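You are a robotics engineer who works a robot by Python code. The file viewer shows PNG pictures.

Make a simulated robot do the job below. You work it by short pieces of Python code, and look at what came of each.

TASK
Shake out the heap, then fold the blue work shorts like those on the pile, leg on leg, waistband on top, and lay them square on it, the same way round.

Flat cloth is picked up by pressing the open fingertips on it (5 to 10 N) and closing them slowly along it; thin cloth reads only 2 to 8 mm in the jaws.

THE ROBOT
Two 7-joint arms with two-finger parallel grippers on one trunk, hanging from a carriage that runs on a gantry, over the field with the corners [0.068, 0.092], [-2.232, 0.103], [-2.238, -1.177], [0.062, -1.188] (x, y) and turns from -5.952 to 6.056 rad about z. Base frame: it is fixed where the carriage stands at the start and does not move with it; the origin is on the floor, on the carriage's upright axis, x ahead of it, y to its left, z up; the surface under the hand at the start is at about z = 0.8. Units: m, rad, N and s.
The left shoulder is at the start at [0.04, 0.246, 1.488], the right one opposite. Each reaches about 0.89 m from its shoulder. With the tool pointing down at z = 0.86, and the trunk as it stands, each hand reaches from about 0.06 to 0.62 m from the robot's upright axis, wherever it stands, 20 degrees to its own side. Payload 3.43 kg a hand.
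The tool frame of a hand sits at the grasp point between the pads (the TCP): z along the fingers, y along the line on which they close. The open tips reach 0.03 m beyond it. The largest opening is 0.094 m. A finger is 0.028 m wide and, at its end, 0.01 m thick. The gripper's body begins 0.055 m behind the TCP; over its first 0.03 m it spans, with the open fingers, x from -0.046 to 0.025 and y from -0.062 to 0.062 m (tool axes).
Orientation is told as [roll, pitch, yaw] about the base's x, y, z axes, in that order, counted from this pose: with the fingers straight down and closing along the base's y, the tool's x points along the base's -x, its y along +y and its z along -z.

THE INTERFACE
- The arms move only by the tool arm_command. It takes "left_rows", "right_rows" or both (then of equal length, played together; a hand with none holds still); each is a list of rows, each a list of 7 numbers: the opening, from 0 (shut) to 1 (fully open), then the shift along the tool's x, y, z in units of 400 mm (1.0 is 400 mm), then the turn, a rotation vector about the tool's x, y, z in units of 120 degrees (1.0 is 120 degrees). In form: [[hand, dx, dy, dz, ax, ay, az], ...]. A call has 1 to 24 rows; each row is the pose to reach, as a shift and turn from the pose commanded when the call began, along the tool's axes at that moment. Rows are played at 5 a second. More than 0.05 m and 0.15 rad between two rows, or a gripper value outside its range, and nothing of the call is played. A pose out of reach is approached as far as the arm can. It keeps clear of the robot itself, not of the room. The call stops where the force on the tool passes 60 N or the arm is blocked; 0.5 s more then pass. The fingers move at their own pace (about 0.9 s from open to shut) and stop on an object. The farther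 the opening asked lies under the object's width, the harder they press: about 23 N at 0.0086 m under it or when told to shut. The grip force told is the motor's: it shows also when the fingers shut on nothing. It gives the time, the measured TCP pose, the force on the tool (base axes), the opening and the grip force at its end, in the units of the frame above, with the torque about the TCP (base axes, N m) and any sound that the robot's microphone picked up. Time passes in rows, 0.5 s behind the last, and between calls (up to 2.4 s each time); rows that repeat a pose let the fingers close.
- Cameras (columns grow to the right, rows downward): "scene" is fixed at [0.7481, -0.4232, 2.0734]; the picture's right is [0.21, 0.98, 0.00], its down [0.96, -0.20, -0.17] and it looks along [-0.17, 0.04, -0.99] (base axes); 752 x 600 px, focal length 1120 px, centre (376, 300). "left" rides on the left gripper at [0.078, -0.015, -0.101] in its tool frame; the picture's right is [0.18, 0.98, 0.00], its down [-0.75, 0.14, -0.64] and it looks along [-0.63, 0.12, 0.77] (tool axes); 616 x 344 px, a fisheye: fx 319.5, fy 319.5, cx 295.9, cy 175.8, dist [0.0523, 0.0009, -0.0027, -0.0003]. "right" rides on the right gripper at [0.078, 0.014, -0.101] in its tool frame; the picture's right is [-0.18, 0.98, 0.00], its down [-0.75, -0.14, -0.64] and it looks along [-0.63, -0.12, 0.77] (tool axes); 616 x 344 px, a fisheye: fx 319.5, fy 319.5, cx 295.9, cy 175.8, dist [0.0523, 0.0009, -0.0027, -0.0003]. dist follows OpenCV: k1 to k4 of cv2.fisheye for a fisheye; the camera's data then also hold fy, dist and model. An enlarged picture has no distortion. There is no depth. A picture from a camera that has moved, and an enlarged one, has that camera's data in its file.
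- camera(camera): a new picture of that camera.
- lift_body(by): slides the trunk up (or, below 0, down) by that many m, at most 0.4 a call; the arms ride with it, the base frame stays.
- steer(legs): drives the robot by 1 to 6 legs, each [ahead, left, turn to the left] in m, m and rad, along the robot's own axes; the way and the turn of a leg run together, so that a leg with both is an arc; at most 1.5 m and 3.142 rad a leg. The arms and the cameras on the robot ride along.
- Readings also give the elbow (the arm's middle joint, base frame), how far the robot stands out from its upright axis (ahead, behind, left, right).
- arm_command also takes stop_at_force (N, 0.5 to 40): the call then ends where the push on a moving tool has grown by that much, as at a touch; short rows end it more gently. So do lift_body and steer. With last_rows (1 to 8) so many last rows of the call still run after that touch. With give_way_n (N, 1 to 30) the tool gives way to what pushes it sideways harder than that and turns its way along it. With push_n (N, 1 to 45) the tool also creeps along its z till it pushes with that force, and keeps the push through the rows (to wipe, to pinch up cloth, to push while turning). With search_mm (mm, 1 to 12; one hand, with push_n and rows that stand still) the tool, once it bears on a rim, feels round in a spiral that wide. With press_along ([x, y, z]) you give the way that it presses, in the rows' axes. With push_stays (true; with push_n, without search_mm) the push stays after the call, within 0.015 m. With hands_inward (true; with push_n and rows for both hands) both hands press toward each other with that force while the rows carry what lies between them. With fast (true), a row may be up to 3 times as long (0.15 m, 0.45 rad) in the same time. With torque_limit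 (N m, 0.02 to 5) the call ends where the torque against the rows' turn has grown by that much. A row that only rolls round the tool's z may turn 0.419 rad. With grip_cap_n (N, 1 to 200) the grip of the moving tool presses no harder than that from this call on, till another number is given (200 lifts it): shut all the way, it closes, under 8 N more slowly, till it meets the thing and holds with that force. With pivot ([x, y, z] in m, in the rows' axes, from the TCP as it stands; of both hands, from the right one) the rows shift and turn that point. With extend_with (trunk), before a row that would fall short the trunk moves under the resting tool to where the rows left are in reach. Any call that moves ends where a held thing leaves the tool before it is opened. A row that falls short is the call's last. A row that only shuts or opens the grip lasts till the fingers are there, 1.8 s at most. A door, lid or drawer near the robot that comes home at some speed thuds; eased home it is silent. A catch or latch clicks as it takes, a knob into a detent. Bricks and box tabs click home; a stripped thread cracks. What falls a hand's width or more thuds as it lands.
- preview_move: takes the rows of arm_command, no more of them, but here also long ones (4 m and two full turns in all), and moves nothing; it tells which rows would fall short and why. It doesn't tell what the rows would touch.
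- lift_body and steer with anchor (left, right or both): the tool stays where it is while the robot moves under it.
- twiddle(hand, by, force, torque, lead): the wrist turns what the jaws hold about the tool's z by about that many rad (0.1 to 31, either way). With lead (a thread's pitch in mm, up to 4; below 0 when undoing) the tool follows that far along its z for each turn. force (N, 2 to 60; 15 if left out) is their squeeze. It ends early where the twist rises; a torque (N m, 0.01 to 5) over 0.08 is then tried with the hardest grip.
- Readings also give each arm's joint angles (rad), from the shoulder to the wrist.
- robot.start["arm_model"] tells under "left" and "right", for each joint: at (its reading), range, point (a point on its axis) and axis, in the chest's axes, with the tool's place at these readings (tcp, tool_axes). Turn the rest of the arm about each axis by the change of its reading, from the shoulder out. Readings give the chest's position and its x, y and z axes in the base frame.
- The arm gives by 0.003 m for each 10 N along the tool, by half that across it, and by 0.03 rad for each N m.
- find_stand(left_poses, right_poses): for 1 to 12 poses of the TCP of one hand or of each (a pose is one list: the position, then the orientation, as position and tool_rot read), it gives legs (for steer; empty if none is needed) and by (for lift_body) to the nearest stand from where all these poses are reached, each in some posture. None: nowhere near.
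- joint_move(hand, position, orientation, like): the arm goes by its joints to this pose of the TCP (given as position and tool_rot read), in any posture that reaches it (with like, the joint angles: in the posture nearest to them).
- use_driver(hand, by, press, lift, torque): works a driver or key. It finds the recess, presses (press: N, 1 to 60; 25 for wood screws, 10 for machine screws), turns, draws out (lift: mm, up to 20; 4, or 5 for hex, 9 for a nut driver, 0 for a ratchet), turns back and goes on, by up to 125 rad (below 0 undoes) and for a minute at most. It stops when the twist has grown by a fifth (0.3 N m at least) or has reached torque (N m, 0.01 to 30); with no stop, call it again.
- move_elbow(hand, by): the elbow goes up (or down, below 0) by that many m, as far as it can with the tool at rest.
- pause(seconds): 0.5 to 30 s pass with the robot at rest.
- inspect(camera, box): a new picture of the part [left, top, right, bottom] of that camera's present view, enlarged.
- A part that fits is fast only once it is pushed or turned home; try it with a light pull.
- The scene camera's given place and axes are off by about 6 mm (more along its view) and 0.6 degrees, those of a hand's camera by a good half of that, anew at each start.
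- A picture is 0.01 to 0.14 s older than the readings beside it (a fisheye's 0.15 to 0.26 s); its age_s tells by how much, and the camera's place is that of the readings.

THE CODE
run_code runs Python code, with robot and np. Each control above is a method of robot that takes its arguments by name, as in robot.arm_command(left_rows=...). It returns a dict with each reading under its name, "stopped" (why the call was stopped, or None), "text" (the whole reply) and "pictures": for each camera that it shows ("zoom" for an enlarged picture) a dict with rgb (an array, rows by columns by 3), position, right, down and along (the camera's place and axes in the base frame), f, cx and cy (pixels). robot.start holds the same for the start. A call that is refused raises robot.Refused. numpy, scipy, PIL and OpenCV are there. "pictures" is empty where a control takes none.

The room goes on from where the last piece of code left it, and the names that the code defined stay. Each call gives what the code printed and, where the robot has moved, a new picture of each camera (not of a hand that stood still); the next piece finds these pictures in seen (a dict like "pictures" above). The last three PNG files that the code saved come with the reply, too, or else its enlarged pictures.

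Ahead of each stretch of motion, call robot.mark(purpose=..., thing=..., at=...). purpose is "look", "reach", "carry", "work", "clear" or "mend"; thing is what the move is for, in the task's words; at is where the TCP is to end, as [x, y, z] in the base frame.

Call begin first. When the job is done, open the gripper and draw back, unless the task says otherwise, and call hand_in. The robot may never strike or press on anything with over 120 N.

Request:
begin()

```text
The code runs in /workdir/runs/start0.
t: 0.0
left_position: [0.461, -0.0443, 1.1203]
left_tool_rot: [0.0, 0.0, 0.0]
left_contact_force: [0.0, 0.0, 0.0]
left_ft_torque: [0.0, 0.0, 0.0]
left_grip_width: 0.0941
left_grip_force: 0.1
left_joint angles: [0.445, -0.152, -0.756, 1.538, 0.48, -2.011, 0.305]
left_elbow: [0.204, 0.174, 1.199]
right_position: [0.2901, -0.3611, 1.0347]
right_tool_rot: [0.0, 0.0, 0.003]
right_contact_force: [0.0, 0.0, 0.0]
right_ft_torque: [0.0, 0.0, 0.0]
right_grip_width: 0.0941
right_grip_force: 0.0
right_joint angles: [0.45, 1.288, -0.984, 2.112, -1.248, -0.48, 2.222]
right_elbow: [0.108, -0.564, 1.388]
trunk travel left (down, up): [-0.641, 0.14]
robot x, y, heading: [0.0025, -0.0, -0.0]
stands out: [0.51, 0.09, 0.31, 0.64]
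chest position: [0.0, -0.0, 1.4884]
chest axes: [[1.0, 0.0, 0.0], [0.0, 1.0, 0.0], [0.0, 0.0, 1.0]]
at 0 s; pictures: scene, right, left
```

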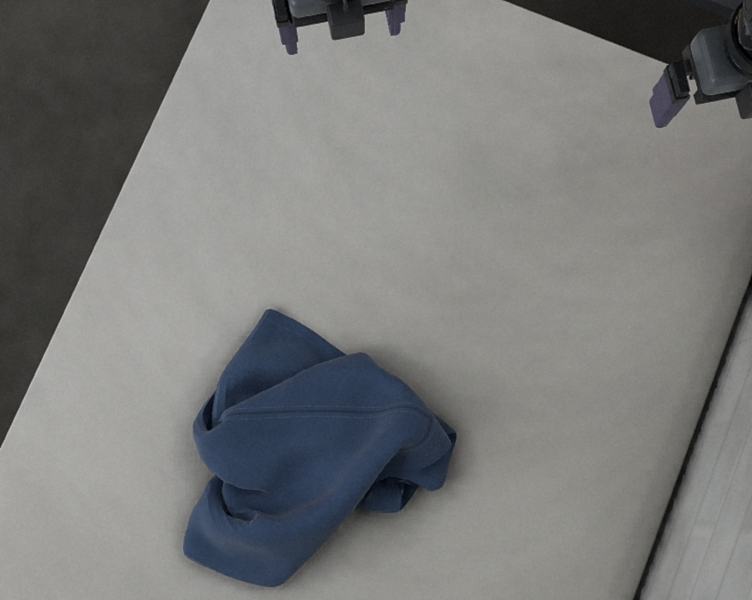

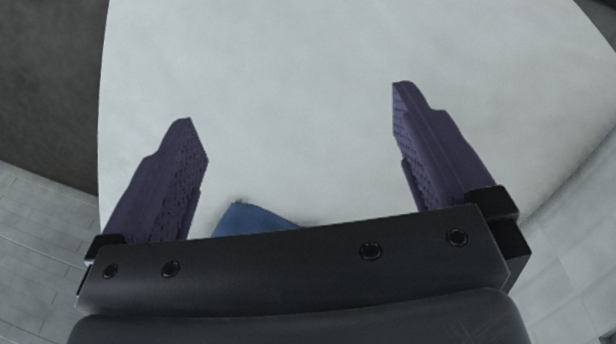

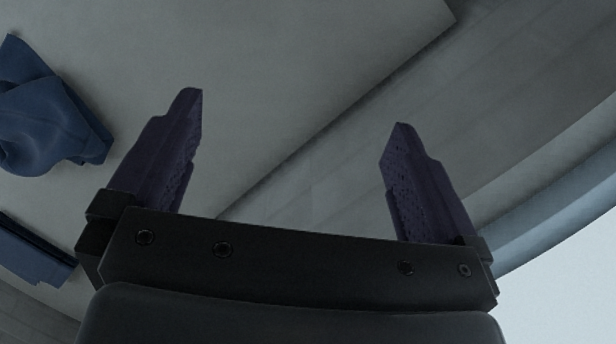

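```python
import numpy as np, cv2
from PIL import Image
s=robot.start
print(s.keys())
for k,v in s.items():
    if k not in('pictures','text'): print(k,v)
for k,p in s['pictures'].items():
    print(k,{a:b for a,b in p.items() if a!='rgb'})
r=robot.inspect(camera='left',box=[0,20,200,320])
print(r['text'])
r2=robot.inspect(camera='scene',box=[150,280,490,600])
```

```text
dict_keys(['stopped', 'text', 't', 'left_position', 'left_tool_rot', 'left_contact_force', 'left_ft_torque', 'left_grip_width', 'left_grip_force', 'left_joint angles', 'left_elbow', 'right_position', 'right_tool_rot', 'right_contact_force', 'right_ft_torque', 'right_grip_width', 'right_grip_force', 'right_joint angles', 'right_elbow', 'trunk travel left (down, up)', 'robot x, y, heading', 'stands out', 'chest position', 'chest axes', 'pictures', 'arm_model'])
stopped None
t 0.0
left_position [0.461, -0.0443, 1.1203]
left_tool_rot [0.0, 0.0, 0.0]
left_contact_force [0.0, 0.0, 0.0]
left_ft_torque [0.0, 0.0, 0.0]
left_grip_width 0.0941
left_grip_force 0.1
left_joint angles [0.445, -0.152, -0.756, 1.538, 0.48, -2.011, 0.305]
left_elbow [0.204, 0.174, 1.199]
right_position [0.2901, -0.3611, 1.0347]
right_tool_rot [0.0, 0.0, 0.003]
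right_contact_force [0.0, 0.0, 0.0]
right_ft_torque [0.0, 0.0, 0.0]
right_grip_width 0.0941
right_grip_force 0.0
right_joint angles [0.45, 1.288, -0.984, 2.112, -1.248, -0.48, 2.222]
right_elbow [0.108, -0.564, 1.388]
trunk travel left (down, up) [-0.641, 0.14]
robot x, y, heading [0.0025, -0.0, -0.0]
stands out [0.51, 0.09, 0.31, 0.64]
chest position [0.0, -0.0, 1.4884]
chest axes [[1.0, 0.0, 0.0], [0.0, 1.0, 0.0], [0.0, 0.0, 1.0]]
arm_model {'left': {'at': [0.44576, -0.15097, -0.75538, 1.53676, 0.47997, -2.00975, 0.30578], 'range': [[-1.15192, 2.96706], [-0.40143, 2.56563], [-2.56563, 2.56563], [0.03491, 2.51327], [-1.46608, 1.46608], [-2.00713, 2.00713], [-3.00197, 3.00197]], 'point': [[0.04, 0.1732, 0.0], [0.04, 0.2462, 0.0], [0.0833, 0.2309, -0.0906], [0.2035, 0.174, -0.2895], [0.3936, -0.0231, -0.2113], [0.461, -0.0445, -0.1781], [0.461, -0.0444, -0.2331]], 'axis': [[0.0, -1.0, 0.0], [0.9023, 0.0, 0.4311], [-0.4262, 0.1505, 0.892], [-0.6658, -0.7198, -0.1967], [-0.4051, 0.1274, 0.9054], [-0.3013, -0.9535, -0.0007], [0.0002, -0.0007, 1.0]], 'slides': [False, False, False, False, False, False, False], 'tcp': [0.461, -0.0443, -0.3681], 'tool_axes': [[-1.0, 0.0002, 0.0002], [0.0002, 1.0, 0.0007], [-0.0002, 0.0007, -1.0]]}, 'right': {'at': [0.44977, 1.28753, -0.98384, 2.11132, -1.24774, -0.47997, 2.22233], 'range': [[-1.15192, 2.96706], [-0.40143, 2.56563], [-2.56563, 2.56563], [0.03491, 2.51327], [-1.46608, 1.46608], [-2.00713, 2.00713], [-3.00197, 3.00197]], 'point': [[0.04, -0.1732, 0.0], [0.04, -0.2462, 0.0], [0.0523, -0.3438, -0.0256], [0.1076, -0.5642, -0.1002], [0.3122, -0.3899, -0.1944], [0.2902, -0.3612, -0.2637], [0.2902, -0.3612, -0.3187]], 'axis': [[0.0, -1.0, 0.0], [-0.9006, 0.0, -0.4347], [0.1215, -0.9602, -0.2516], [0.5187, -0.1547, 0.8408], [0.5396, -0.7036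, -0.4624], [0.7935, 0.6085, 0.0], [-0.0004, 0.0005, -1.0]], 'slides': [False, False, False, False, False, False, False], 'tcp': [0.2901, -0.3611, -0.4537], 'tool_axes': [[-1.0, -0.0028, 0.0004], [-0.0028, 1.0, 0.0005], [-0.0004, 0.0005, -1.0]]}}
scene {'position': array([ 0.7481, -0.4232,  2.0734]), 'right': array([0.2072, 0.9783, 0.    ]), 'down': array([ 0.964 , -0.2041, -0.1701]), 'along': array([-0.1664,  0.0352, -0.9854]), 'f': 1119.6, 'cx': 376.0, 'cy': 300.0, 'age_s': 0.12}
right {'position': array([ 0.2128, -0.3474,  1.135 ]), 'right': array([ 1.814e-01,  9.834e-01, -3.000e-04]), 'down': array([ 0.754 , -0.1389,  0.642 ]), 'along': array([ 0.6313, -0.1168, -0.7667]), 'f': 319.5, 'cx': 295.9, 'cy': 175.8, 'fy': 319.5, 'dist': array([ 0.0523,  0.0009, -0.0027, -0.0003]), 'model': 'fisheye', 'age_s': 0.236}
left {'position': array([ 0.3822, -0.0586,  1.2213]), 'right': array([-1.837e-01,  9.829e-01, -1.000e-04]), 'down': array([0.7536, 0.1409, 0.6421]), 'along': array([ 0.6311,  0.1178, -0.7666]), 'f': 319.5, 'cx': 295.9, 'cy': 175.8, 'fy': 319.5, 'dist': array([ 0.0523,  0.0009, -0.0027, -0.0003]), 'model': 'fisheye', 'age_s': 0.194}
1.40 times; it has an f, cx and cy of its own
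at 0 s; pictures: 002_zoom.png, 003_zoom.png
```

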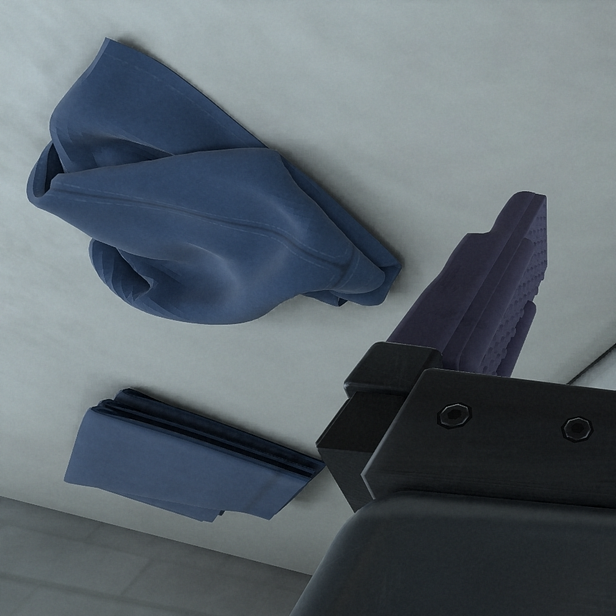

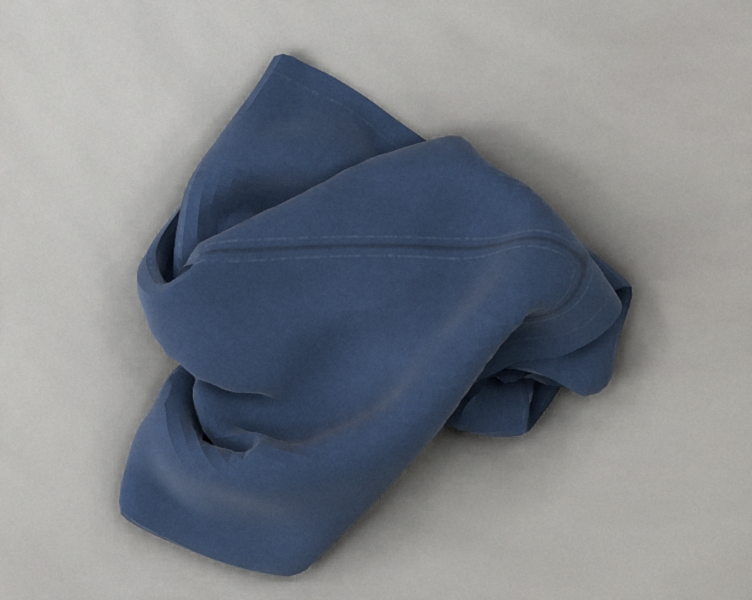

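```python
def proj(p,P):
    P=np.asarray(P,float); d=P-np.asarray(p['position'])
    x=d@np.asarray(p['right']); y=d@np.asarray(p['down']); z=d@np.asarray(p['along'])
    if p.get('model')=='fisheye':
        r=np.hypot(x,y)+1e-12; th=np.arctan2(r,z); k=p['dist']
        td=th*(1+k[0]*th**2+k[1]*th**4+k[2]*th**6+k[3]*th**8)
        u=p['f']*td*x/r+p['cx']; v=p['fy']*td*y/r+p['cy']
        u=np.where(th>1.5,-1e4,u)
    else:
        u=np.where(z>0,p['f']*x/z+p['cx'],-1e4); v=p['f']*y/z+p['cy']
    return np.stack([u,v],-1)
def ray(p,u,v):
    if p.get('model')=='fisheye':
        x=(u-p['cx'])/p['f']; y=(v-p['cy'])/p['fy']; td=np.hypot(x,y)+1e-12; k=p['dist']; th=td
        for _ in range(30):
            th=td/(1+k[0]*th**2+k[1]*th**4+k[2]*th**6+k[3]*th**8)
        d=np.array([np.sin(th)*x/td,np.sin(th)*y/td,np.cos(th)])
    else:
        d=np.array([(u-p['cx'])/p['f'],(v-p['cy'])/p['f'],1.])
    d=d[0]*np.asarray(p['right'])+d[1]*np.asarray(p['down'])+d[2]*np.asarray(p['along'])
    return d/np.linalg.norm(d)
def hit(p,u,v,z=0.8):
    d=ray(p,u,v); o=np.asarray(p['position']); return o+d*(z-o[2])/d[2]
def tri(obs):
    A=np.zeros((3,3));b=np.zeros(3)
    for p,u,v in obs:
        d=ray(p,u,v);M=np.eye(3)-np.outer(d,d);A+=M;b+=M@np.asarray(p['position'])
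    X=np.linalg.solve(A,b)
    return X,[np.round(proj(p,X)-[u,v],1) for p,u,v in obs]
def top(p,x0,x1,y0,y1,z=0.8,res=0.002,grid=0.1,gain=1.0):
    # picture: down=+x, right=+y (as scene)
    xs=np.arange(x0,x1,res);ys=np.arange(y0,y1,res)
    X,Y=np.meshgrid(xs,ys,indexing='ij')
    uv=proj(p,np.stack([X,Y,np.full_like(X,z)],-1)).astype(np.float32)
    im=cv2.remap(np.ascontiguousarray(p['rgb']),uv[...,0],uv[...,1],cv2.INTER_CUBIC)
    im=np.clip(im*gain,0,255).astype(np.uint8)
    if grid:
        for x in np.arange(np.ceil(x0/grid)*grid,x1,grid):
            r=int(round((x-x0)/res)); 
            if r<im.shape[0]: im[r,::4]=(255,255,0); cv2.putText(im,'%.2f'%x,(0,r-2),0,0.35,(255,80,80),1)
        for y in np.arange(np.ceil(y0/grid)*grid,y1,grid):
            c=int(round((y-y0)/res)); 
            if c<im.shape[1]: im[::4,c]=(255,255,0); cv2.putText(im,'%.2f'%y,(c+2,10),0,0.35,(255,80,80),1)
    return im
def save(n,im): Image.fromarray(im).save(n)
S0=s['pictures']
for k in ['scene','left','right']:
    save('top_%s.png'%k,top(S0[k],-0.3,1.7,-1.4,0.5,res=0.0025,gain=1.3))
Z0=r['pictures']['zoom']; Z1=r2['pictures']['zoom']
```

```text
at 0 s; pictures: top_scene.png, top_left.png, top_right.png
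```

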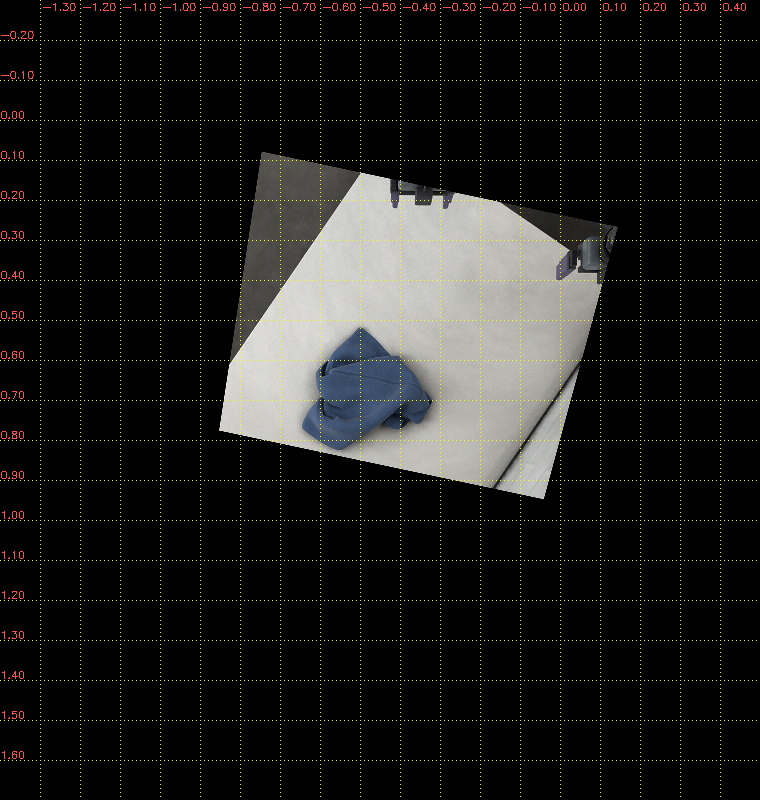

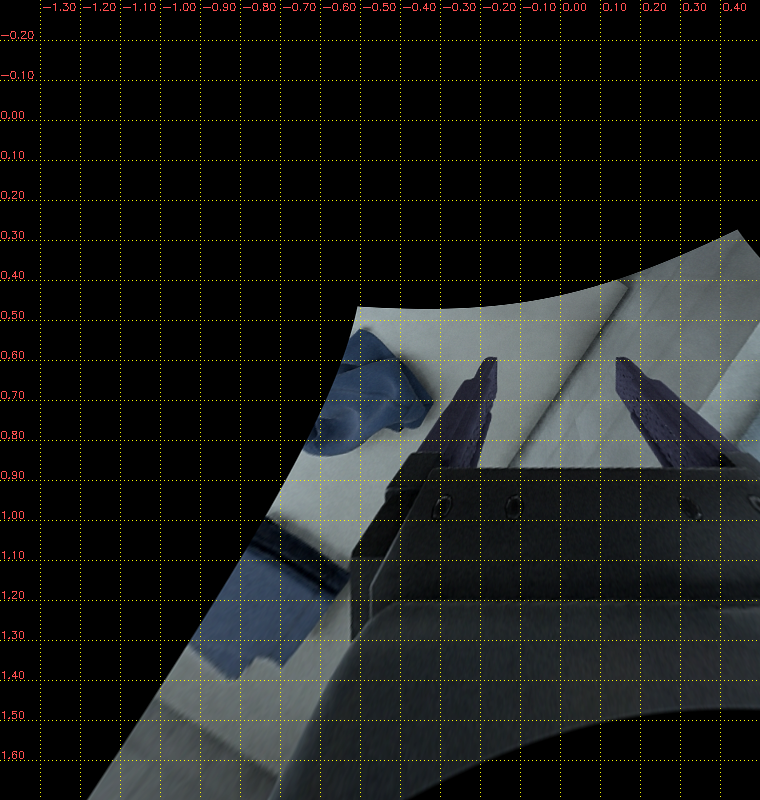

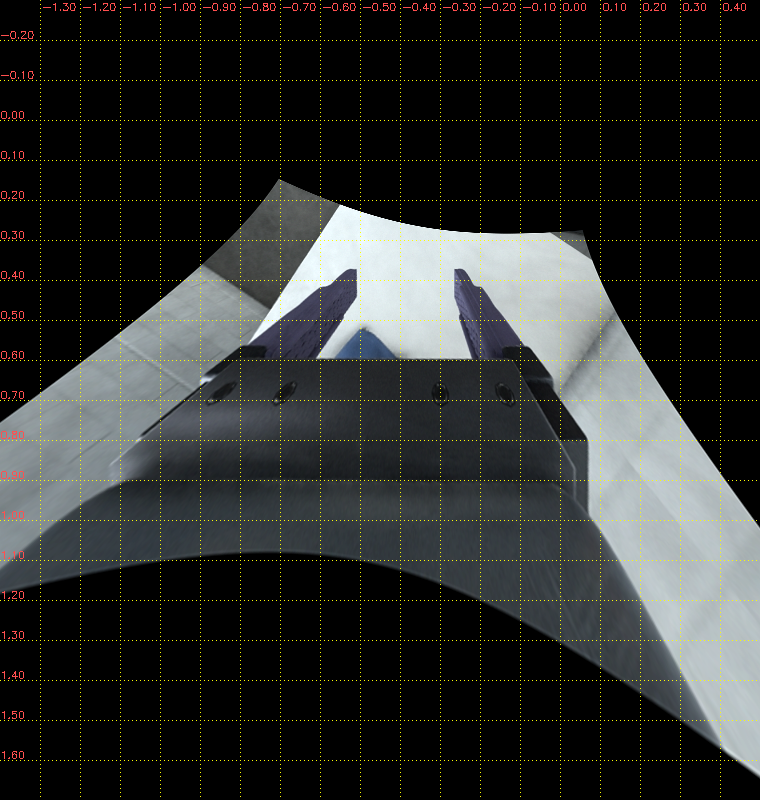

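```python
for P in [[0.68,-0.48,0.85],[0.8,-0.55,0.85],[0.9,-0.6,0.85],[1.0,-0.65,0.88],[1.15,-0.72,0.88],[1.3,-0.8,0.88],[0.3,-0.3,0.83]]:
    for h in ['left_poses','right_poses']:
        try:
            r=robot.find_stand(**{h:[P+[0,0,0]]})
            print(P,h,r['text'])
        except Exception as e: print(P,h,'ERR',e)
print(s['text'])
```

```text
[0.68, -0.48, 0.85] left_poses legs: [[0.066, -0.3735, 0.0], [0.0, 0.0, -0.524]]
by: -0.3
[0.68, -0.48, 0.85] right_poses legs: [[0.0675, -0.0698, 0.0], [0.0, 0.0, 0.262]]
by: -0.3
[0.8, -0.55, 0.85] left_poses legs: [[0.0656, -0.4485, 0.0], [0.0, 0.0, -1.047]]
by: -0.3
[0.8, -0.55, 0.85] right_poses legs: [[0.0668, -0.2235, 0.0], [0.0, 0.0, 1.047]]
by: -0.4
[0.9, -0.6, 0.85] left_poses legs: [[0.0653, -0.5235, 0.0], [0.0, 0.0, -1.571]]
by: -0.4
[0.9, -0.6, 0.85] right_poses legs: [[0.0656, -0.4485, 0.0], [0.0, 0.0, 1.047]]
by: -0.4
[1.0, -0.65, 0.88] left_poses legs: None
by: None
[1.0, -0.65, 0.88] right_poses legs: None
by: None
[1.15, -0.72, 0.88] left_poses legs: None
by: None
[1.15, -0.72, 0.88] right_poses legs: None
by: None
[1.3, -0.8, 0.88] left_poses legs: None
by: None
[1.3, -0.8, 0.88] right_poses legs: None
by: None
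[0.3, -0.3, 0.83] left_poses legs: [[0.0671, -0.1485, 0.0]]
by: -0.2
[0.3, -0.3, 0.83] right_poses legs: []
by: 0.0
t: 0.0
left_position: [0.461, -0.0443, 1.1203]
left_tool_rot: [0.0, 0.0, 0.0]
left_contact_force: [0.0, 0.0, 0.0]
left_ft_torque: [0.0, 0.0, 0.0]
left_grip_width: 0.0941
left_grip_force: 0.1
left_joint angles: [0.445, -0.152, -0.756, 1.538, 0.48, -2.011, 0.305]
left_elbow: [0.204, 0.174, 1.199]
right_position: [0.2901, -0.3611, 1.0347]
right_tool_rot: [0.0, 0.0, 0.003]
right_contact_force: [0.0, 0.0, 0.0]
right_ft_torque: [0.0, 0.0, 0.0]
right_grip_width: 0.0941
right_grip_force: 0.0
right_joint angles: [0.45, 1.288, -0.984, 2.112, -1.248, -0.48, 2.222]
right_elbow: [0.108, -0.564, 1.388]
trunk travel left (down, up): [-0.641, 0.14]
robot x, y, heading: [0.0025, -0.0, -0.0]
stands out: [0.51, 0.09, 0.31, 0.64]
chest position: [0.0, -0.0, 1.4884]
chest axes: [[1.0, 0.0, 0.0], [0.0, 1.0, 0.0], [0.0, 0.0, 1.0]]
at 0 s; pictures: scene
```

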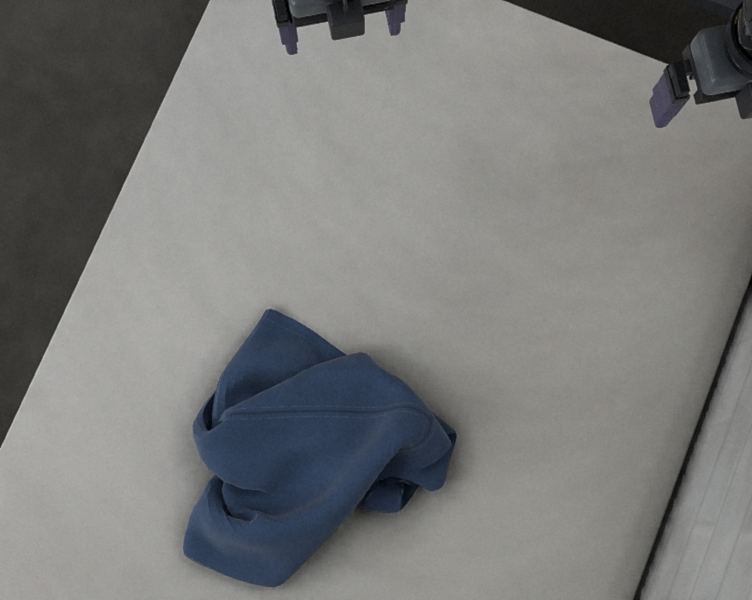

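```python
r=robot.inspect(camera='left',box=[0,200,100,300]); ZP=r['pictures']['zoom']
print({a:b for a,b in ZP.items() if a!='rgb'})
im=np.clip(ZP['rgb']*1.6,0,255).astype(np.uint8)
save('pile.png',cv2.resize(im,None,fx=1.6,fy=1.6,interpolation=cv2.INTER_CUBIC))
save('pile_top.png',top(ZP,0.85,1.5,-1.05,-0.4,z=0.8,res=0.0008,gain=1.6,grid=0.05))
save('pile_top2.png',top(ZP,0.85,1.5,-1.05,-0.4,z=0.85,res=0.0008,gain=1.6,grid=0.05))
```

```text
{'position': array([ 0.3822, -0.0586,  1.2213]), 'right': array([-1.837e-01,  9.829e-01, -1.000e-04]), 'down': array([0.7536, 0.1409, 0.6421]), 'along': array([ 0.6311,  0.1178, -0.7666]), 'f': 980.7, 'cx': 1290.5, 'cy': -4.5, 'age_s': 0.194}
at 0 s; pictures: pile.png, pile_top.png, pile_top2.png
```

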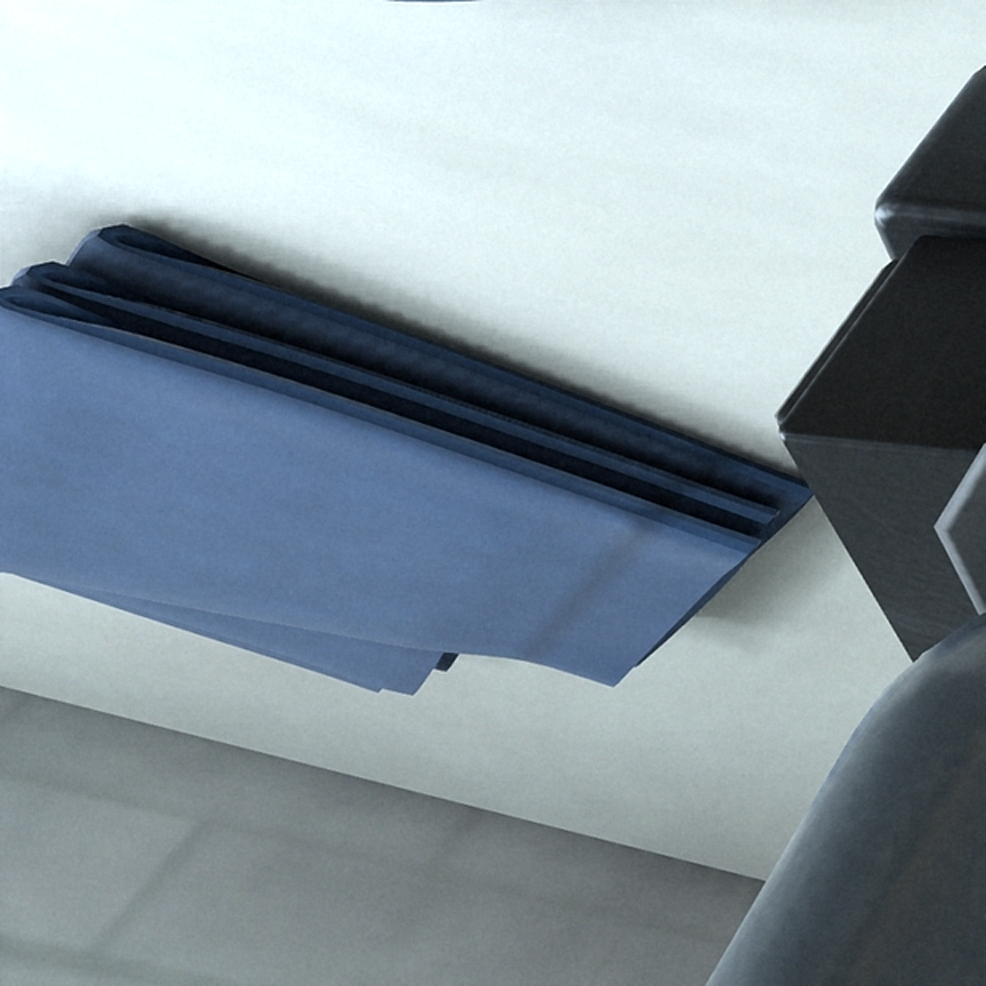

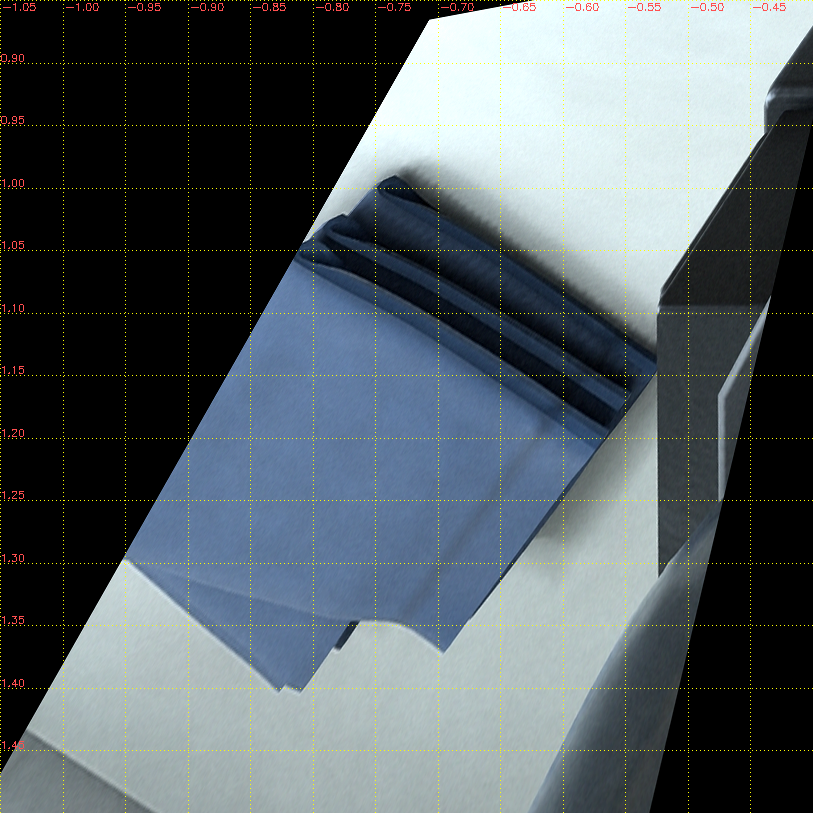

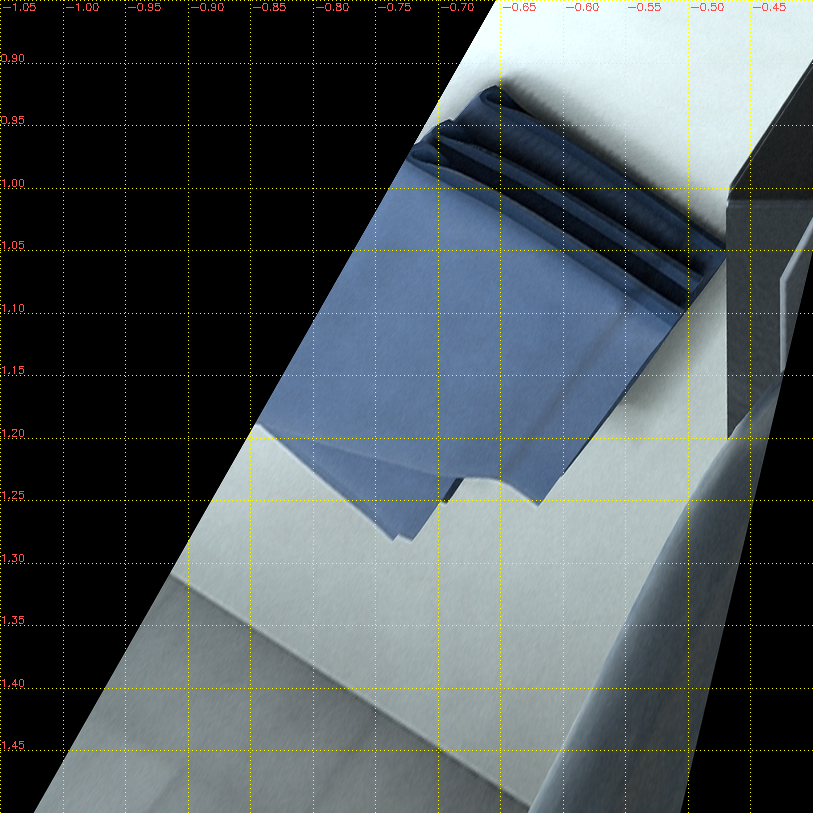

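```python
for x in [0.95,1.0,1.05,1.1,1.14,1.18]:
    for pitch in [0,-0.5,-0.9,-1.2,-1.5]:
        out=[]
        for h in ['left_poses','right_poses']:
            r=robot.find_stand(**{h:[[x,-0.66,0.87,0,pitch,0]]})
            out.append((r['legs'],r['by']))
        print(x,pitch,out)
```

```text
0.95 0 [([[0.0653, -0.5235, 0.0], [0.0, 0.0, -1.571]], -0.4), ([[0.0653, -0.5235, 0.0], [0.0, 0.0, 1.047]], -0.4)]
0.95 -0.5 [([[0.0645, -0.6735, 0.0], [0.0, 0.0, -1.047]], -0.4), ([[0.0653, -0.5235, 0.0], [0.0, 0.0, 1.047]], -0.4)]
0.95 -0.9 [([[0.0653, -0.5235, 0.0], [0.0, 0.0, -1.047]], -0.4), ([[0.066, -0.3698, 0.0], [0.0, 0.0, 1.047]], -0.4)]
0.95 -1.2 [([[0.0656, -0.4485, 0.0], [0.0, 0.0, -1.047]], -0.5), ([[0.066, -0.3735, 0.0], [0.0, 0.0, 0.524]], -0.4)]
0.95 -1.5 [([[0.0656, -0.4485, 0.0], [0.0, 0.0, -1.047]], -0.5), ([[0.066, -0.3735, 0.0], [0.0, 0.0, 0.524]], -0.4)]
1.0 0 [(None, None), (None, None)]
1.0 -0.5 [([[0.0653, -0.5235, 0.0], [0.0, 0.0, -1.571]], -0.4), ([[0.0653, -0.5235, 0.0], [0.0, 0.0, 1.047]], -0.4)]
1.0 -0.9 [([[0.0645, -0.6735, 0.0], [0.0, 0.0, -1.047]], -0.4), ([[0.0653, -0.5235, 0.0], [0.0, 0.0, 1.047]], -0.4)]
1.0 -1.2 [([[0.0649, -0.5985, 0.0], [0.0, 0.0, -1.047]], -0.4), ([[0.0656, -0.4485, 0.0], [0.0, 0.0, 1.047]], -0.4)]
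1.0 -1.5 [([[0.0653, -0.5235, 0.0], [0.0, 0.0, -1.047]], -0.5), ([[0.0656, -0.4485, 0.0], [0.0, 0.0, 1.047]], -0.4)]
1.05 0 [(None, None), (None, None)]
1.05 -0.5 [([[0.0653, -0.5235, 0.0], [0.0, 0.0, -1.571]], -0.4), ([[0.0653, -0.5235, 0.0], [0.0, 0.0, 1.047]], -0.4)]
1.05 -0.9 [([[0.0653, -0.5235, 0.0], [0.0, 0.0, -1.571]], -0.5), ([[0.0653, -0.5235, 0.0], [0.0, 0.0, 1.047]], -0.5)]
1.05 -1.2 [([[0.0653, -0.5235, 0.0], [0.0, 0.0, -1.571]], -0.5), ([[0.0653, -0.5235, 0.0], [0.0, 0.0, 1.047]], -0.5)]
1.05 -1.5 [([[0.0653, -0.5235, 0.0], [0.0, 0.0, -1.571]], -0.5), ([[0.0653, -0.5235, 0.0], [0.0, 0.0, 1.047]], -0.5)]
1.1 0 [(None, None), (None, None)]
1.1 -0.5 [(None, None), (None, None)]
1.1 -0.9 [([[0.0653, -0.5235, 0.0], [0.0, 0.0, -1.571]], -0.5), ([[0.0653, -0.5235, 0.0], [0.0, 0.0, 1.047]], -0.5)]
1.1 -1.2 [([[0.0653, -0.5235, 0.0], [0.0, 0.0, -1.571]], -0.5), ([[0.0653, -0.5235, 0.0], [0.0, 0.0, 1.047]], -0.5)]
1.1 -1.5 [([[0.0653, -0.5235, 0.0], [0.0, 0.0, -1.571]], -0.5), ([[0.0653, -0.5235, 0.0], [0.0, 0.0, 1.047]], -0.5)]
1.14 0 [(None, None), (None, None)]
1.14 -0.5 [(None, None), (None, None)]
1.14 -0.9 [(None, None), (None, None)]
1.14 -1.2 [([[0.0653, -0.5235, 0.0], [0.0, 0.0, -1.571]], -0.5), ([[0.0649, -0.5985, 0.0], [0.0, 0.0, 1.047]], -0.5)]
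1.14 -1.5 [([[0.0653, -0.5235, 0.0], [0.0, 0.0, -1.571]], -0.5), ([[0.0653, -0.5235, 0.0], [0.0, 0.0, 1.047]], -0.5)]
1.18 0 [(None, None), (None, None)]
1.18 -0.5 [(None, None), (None, None)]
1.18 -0.9 [(None, None), (None, None)]
1.18 -1.2 [(None, None), (None, None)]
1.18 -1.5 [(None, None), (None, None)]
at 0 s; pictures: scene
```

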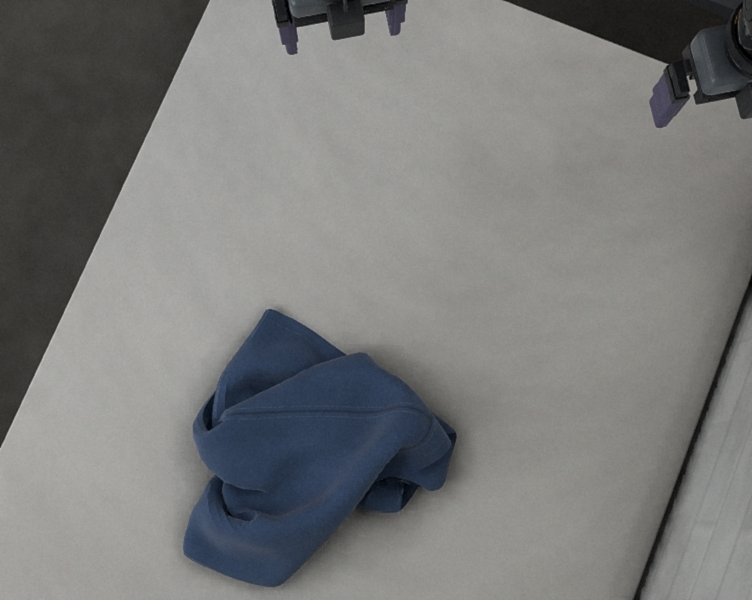

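```python
def enh(im,g=1.8,gam=1.0):
    return np.clip(255*((im/255.)*g)**gam,0,255).astype(np.uint8)
def zoom(cam,box,name=None,g=1.8,sc=1.3):
    p=robot.inspect(camera=cam,box=box)['pictures']['zoom']
    if name: save(name,cv2.resize(enh(p['rgb'],g),None,fx=sc,fy=sc,interpolation=cv2.INTER_CUBIC))
    return p
Za=zoom('scene',[335,390,475,530],'a.png',2.3,1.5)
Zb=zoom('scene',[170,300,340,450],'b.png',2.3,1.4)
Zc=zoom('scene',[170,440,340,595],'c.png',2.3,1.4)
```

```text
at 0 s; pictures: a.png, b.png, c.png
```

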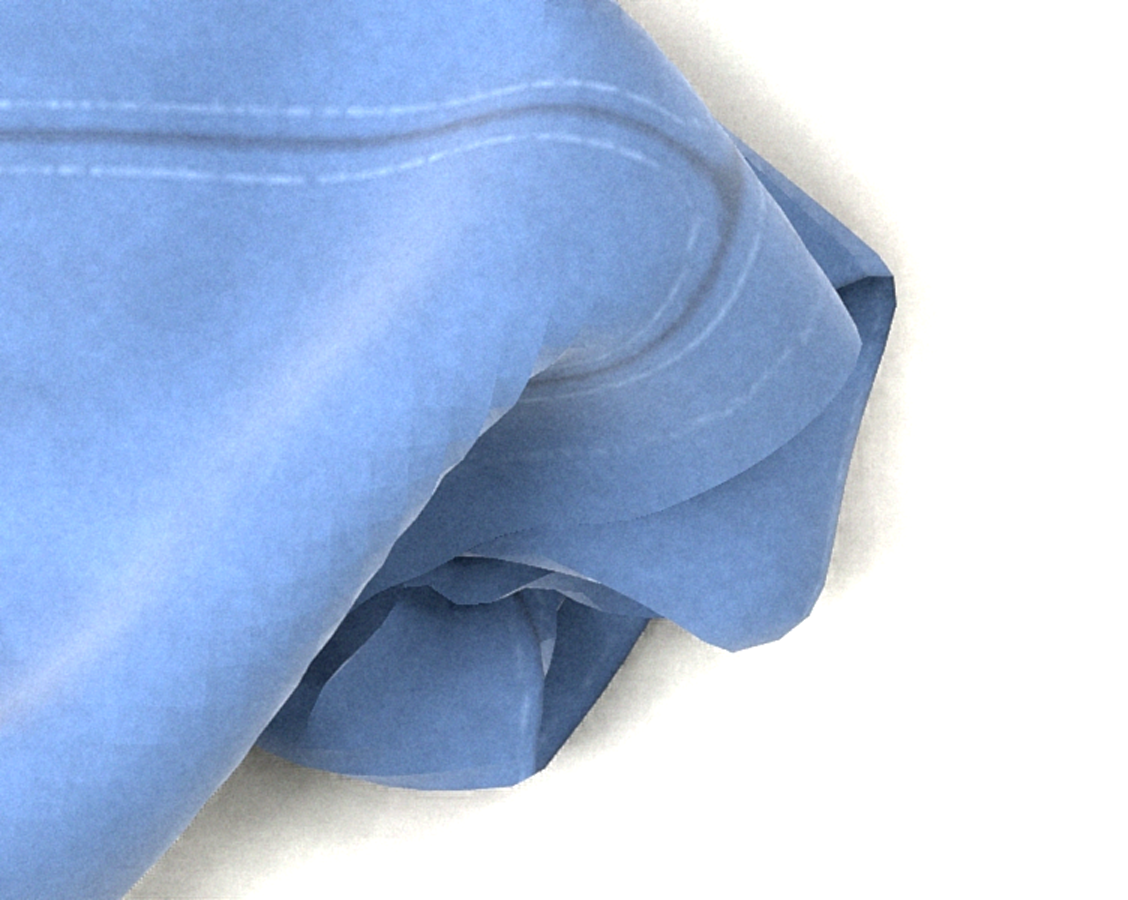

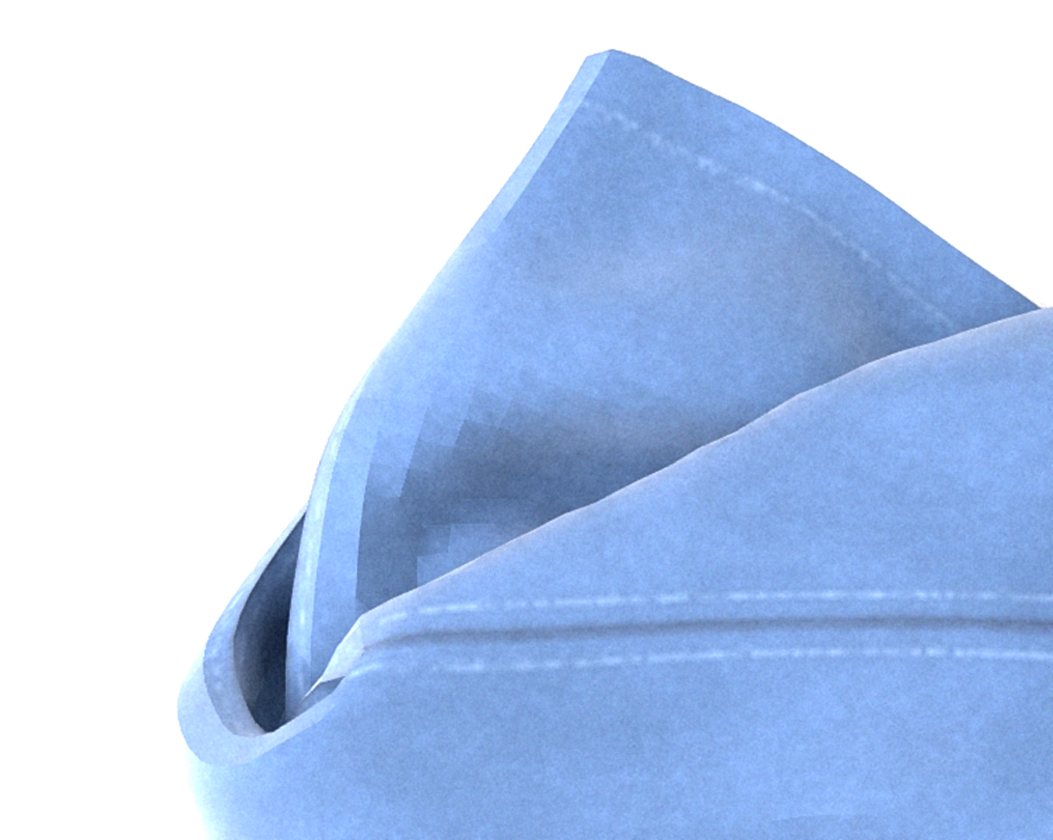

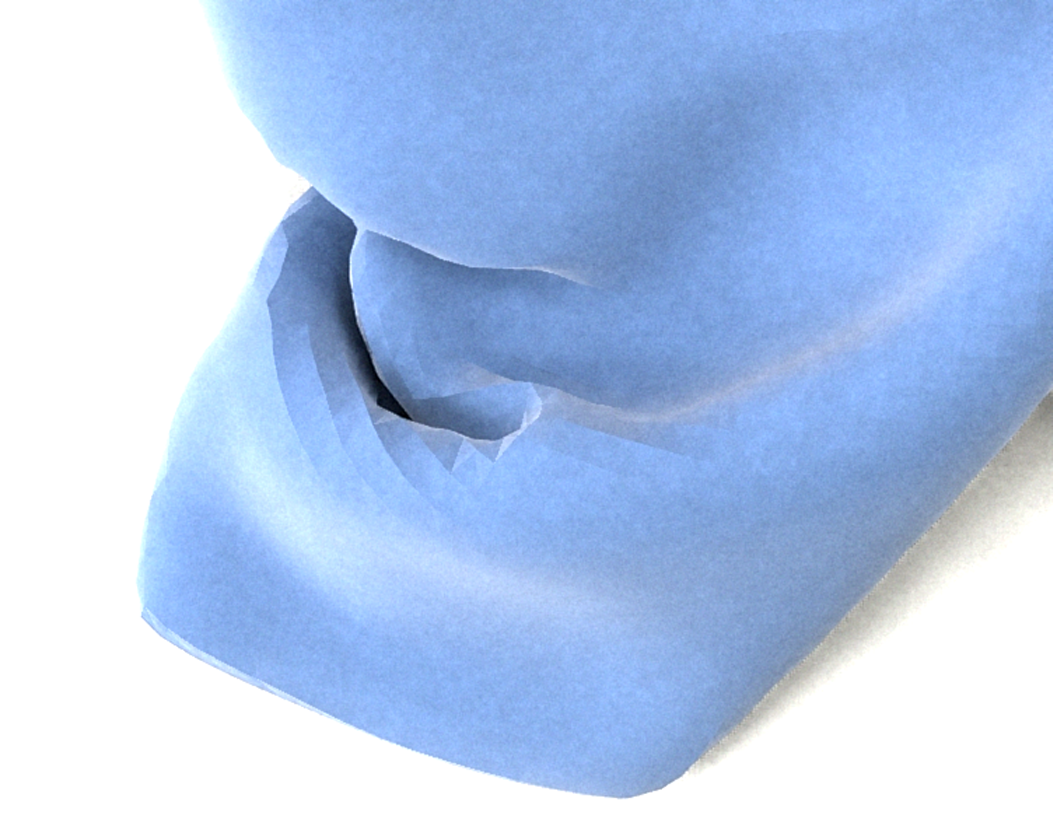

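```python
Zd=zoom('left',[40,100,125,185],'d.png',2.3,1.5)
Ze=zoom('left',[0,25,120,185],'e.png',2.3,1.5)
Zf=zoom('left',[0,200,50,250],'f.png',2.5,1.4)
```

```text
at 0 s; pictures: d.png, e.png, f.png
```

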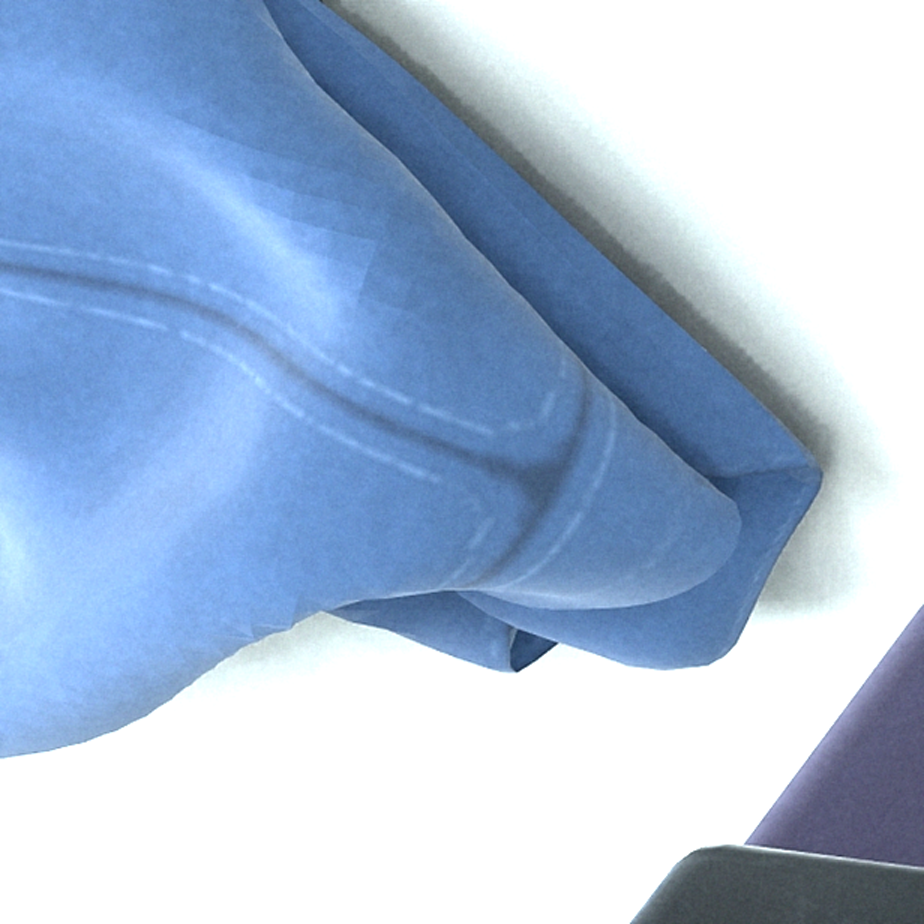

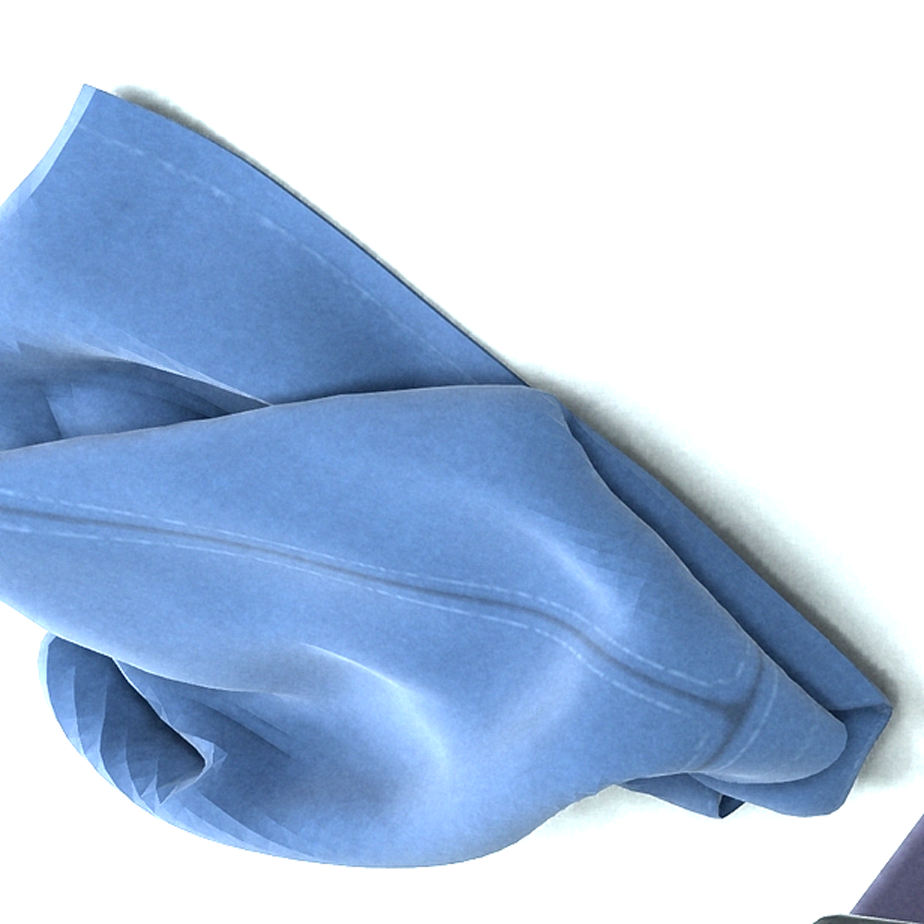

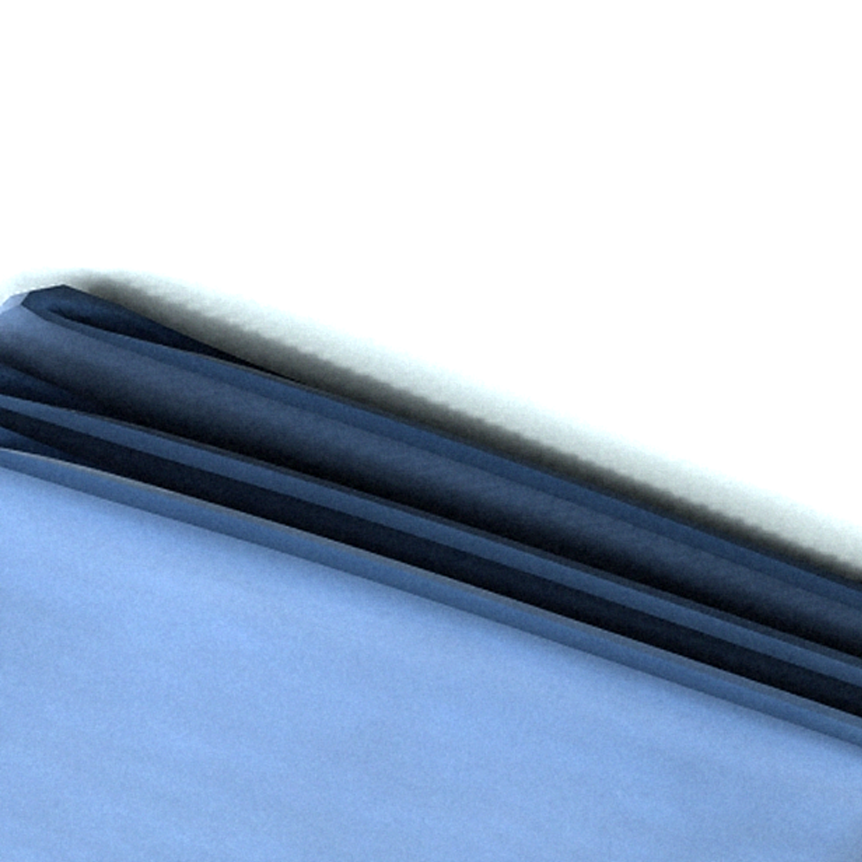

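```python
print('T',tri([(Za,735/1.5,195/1.5),(Zd,535/1.5,480/1.5)]))
print('apex',tri([(Za,858/1.5,345/1.5),(Zd,740/1.5,520/1.5)]))
print('legcorner',tri([(Za,893/1.5,277/1.5),(Zd,820/1.5,470/1.5)]))
print('fold',tri([(Za,770/1.5,640/1.5),(Zd,690/1.5,668/1.5)]))
print('low',tri([(Za,540/1.5,772/1.5),(Zd,513/1.5,671/1.5)]))
print('hemin',tri([(Zb,610/1.4,50/1.4),(Ze,95/1.5,87/1.5)]))
print('knee',tri([(Z1,455,137),(Ze,550/1.5,395/1.5)]))
print('crotch',tri([(Z1,190,262),(Z0,52,183)]))
print('bump',tri([(Z1,520,243),(Ze,520/1.5,605/1.5)]))
from scipy.spatial.transform import Rotation as Rot
from scipy.optimize import least_squares
AM=s['arm_model']
def fk(h,q):
    m=AM[h]; R=np.eye(3); t=np.zeros(3); pts=[]
    for i in range(7):
        a=np.array(m['axis'][i]);a/=np.linalg.norm(a);p=np.array(m['point'][i])
        pts.append(R@p+t)
        Ri=Rot.from_rotvec(a*(q[i]-m['at'][i])).as_matrix()
        t=R@(p-Ri@p)+t; R=R@Ri
    return R@np.array(m['tcp'])+t, R@np.array(m['tool_axes']).T, np.array(pts)
R0=np.diag([-1.,1,-1])
def rpy2R(r): return Rot.from_euler('xyz',r).as_matrix()@R0
def R2rpy(R): return Rot.from_matrix(R@R0.T).as_euler('xyz')
def Rz(a): return Rot.from_euler('z',a).as_matrix()
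print(fk('left',s['left_joint angles'])[:2])
for h in ['left','right']: print(np.round(fk(h,np.zeros(7))[2],3),np.round(fk(h,np.zeros(7))[0],3),np.round(fk(h,np.zeros(7))[1],2))
# table edges
sc=S0['scene']
for uv in [(209,0),(0,447),(505,0),(668,64),(745,290),(634,598)]: print(uv,hit(sc,*uv))
print(hit(S0['left'],456,22),hit(S0['left'],220,217))
```

```text
T (array([ 0.68423109, -0.34702043,  0.84434771]), [array([1.9, 1.4]), array([-2. , -1.5])])
apex (array([ 0.71249624, -0.32955703,  0.81259333]), [array([2.6, 1.6]), array([-2.3, -1.7])])
legcorner (array([ 0.70325972, -0.31834977,  0.8002661 ]), [array([10. ,  5.6]), array([-8.3, -6.2])])
fold (array([ 0.75987795, -0.35394731,  0.81037155]), [array([8.9, 4.9]), array([-7.1, -4.8])])
low (array([ 0.77314748, -0.39824326,  0.80611379]), [array([5.8, 3.5]), array([-4.9, -3.2])])
hemin (array([ 0.519737  , -0.4986524 ,  0.80258549]), [array([3., 4.]), array([-4.1, -3.7])])
knee (array([ 0.59225243, -0.40453327,  0.80122518]), [array([3. , 2.7]), array([-5. , -4.3])])
crotch (array([ 0.63685339, -0.57198052,  0.84421416]), [array([1.9, 2.2]), array([-2.6, -1.7])])
bump (array([ 0.65550577, -0.39024355,  0.85190448]), [array([-16.5, -13.2]), array([24.6, 18.5])])
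(array([ 0.46025525, -0.04501991, -0.36777657]), array([[-9.99996951e-01,  2.19306685e-03, -1.16955525e-03],
       [ 2.19370527e-03,  9.99997769e-01, -4.25566773e-04],
       [ 1.16847872e-03, -4.28090954e-04, -9.99999491e-01]]))
[[ 0.04   0.173  0.   ]
 [ 0.04   0.246  0.   ]
 [ 0.04   0.246 -0.102]
 [ 0.071  0.246 -0.339]
 [ 0.04   0.246 -0.622]
 [ 0.04   0.246 -0.7  ]
 [ 0.04   0.246 -0.755]] [ 0.04   0.246 -0.89 ] [[-1. -0. -0.]
 [-0.  1. -0.]
 [ 0. -0. -1.]]
[[ 0.04  -0.173  0.   ]
 [ 0.04  -0.246  0.   ]
 [ 0.04  -0.246 -0.102]
 [ 0.071 -0.246 -0.339]
 [ 0.04  -0.246 -0.622]
 [ 0.04  -0.246 -0.7  ]
 [ 0.04  -0.246 -0.755]] [ 0.04  -0.246 -0.89 ] [[-1. -0. -0.]
 [-0.  1. -0.]
 [ 0. -0. -1.]]
(209, 0) [ 0.13077296 -0.49912325  0.8       ]
(0, 447) [ 0.60984063 -0.8277432   0.8       ]
(505, 0) [ 0.2049959  -0.14867776  0.8       ]
(668, 64) [0.32491144 0.02387051 0.8       ]
(745, 290) [0.60997522 0.04202662 0.8       ]
(634, 598) [ 0.91851458 -0.16829842  0.8       ]
[0.42088683 0.17000348 0.8       ] [ 0.86084882 -0.12163889  0.8       ]
at 0 s; pictures: none, as the robot has not moved
```

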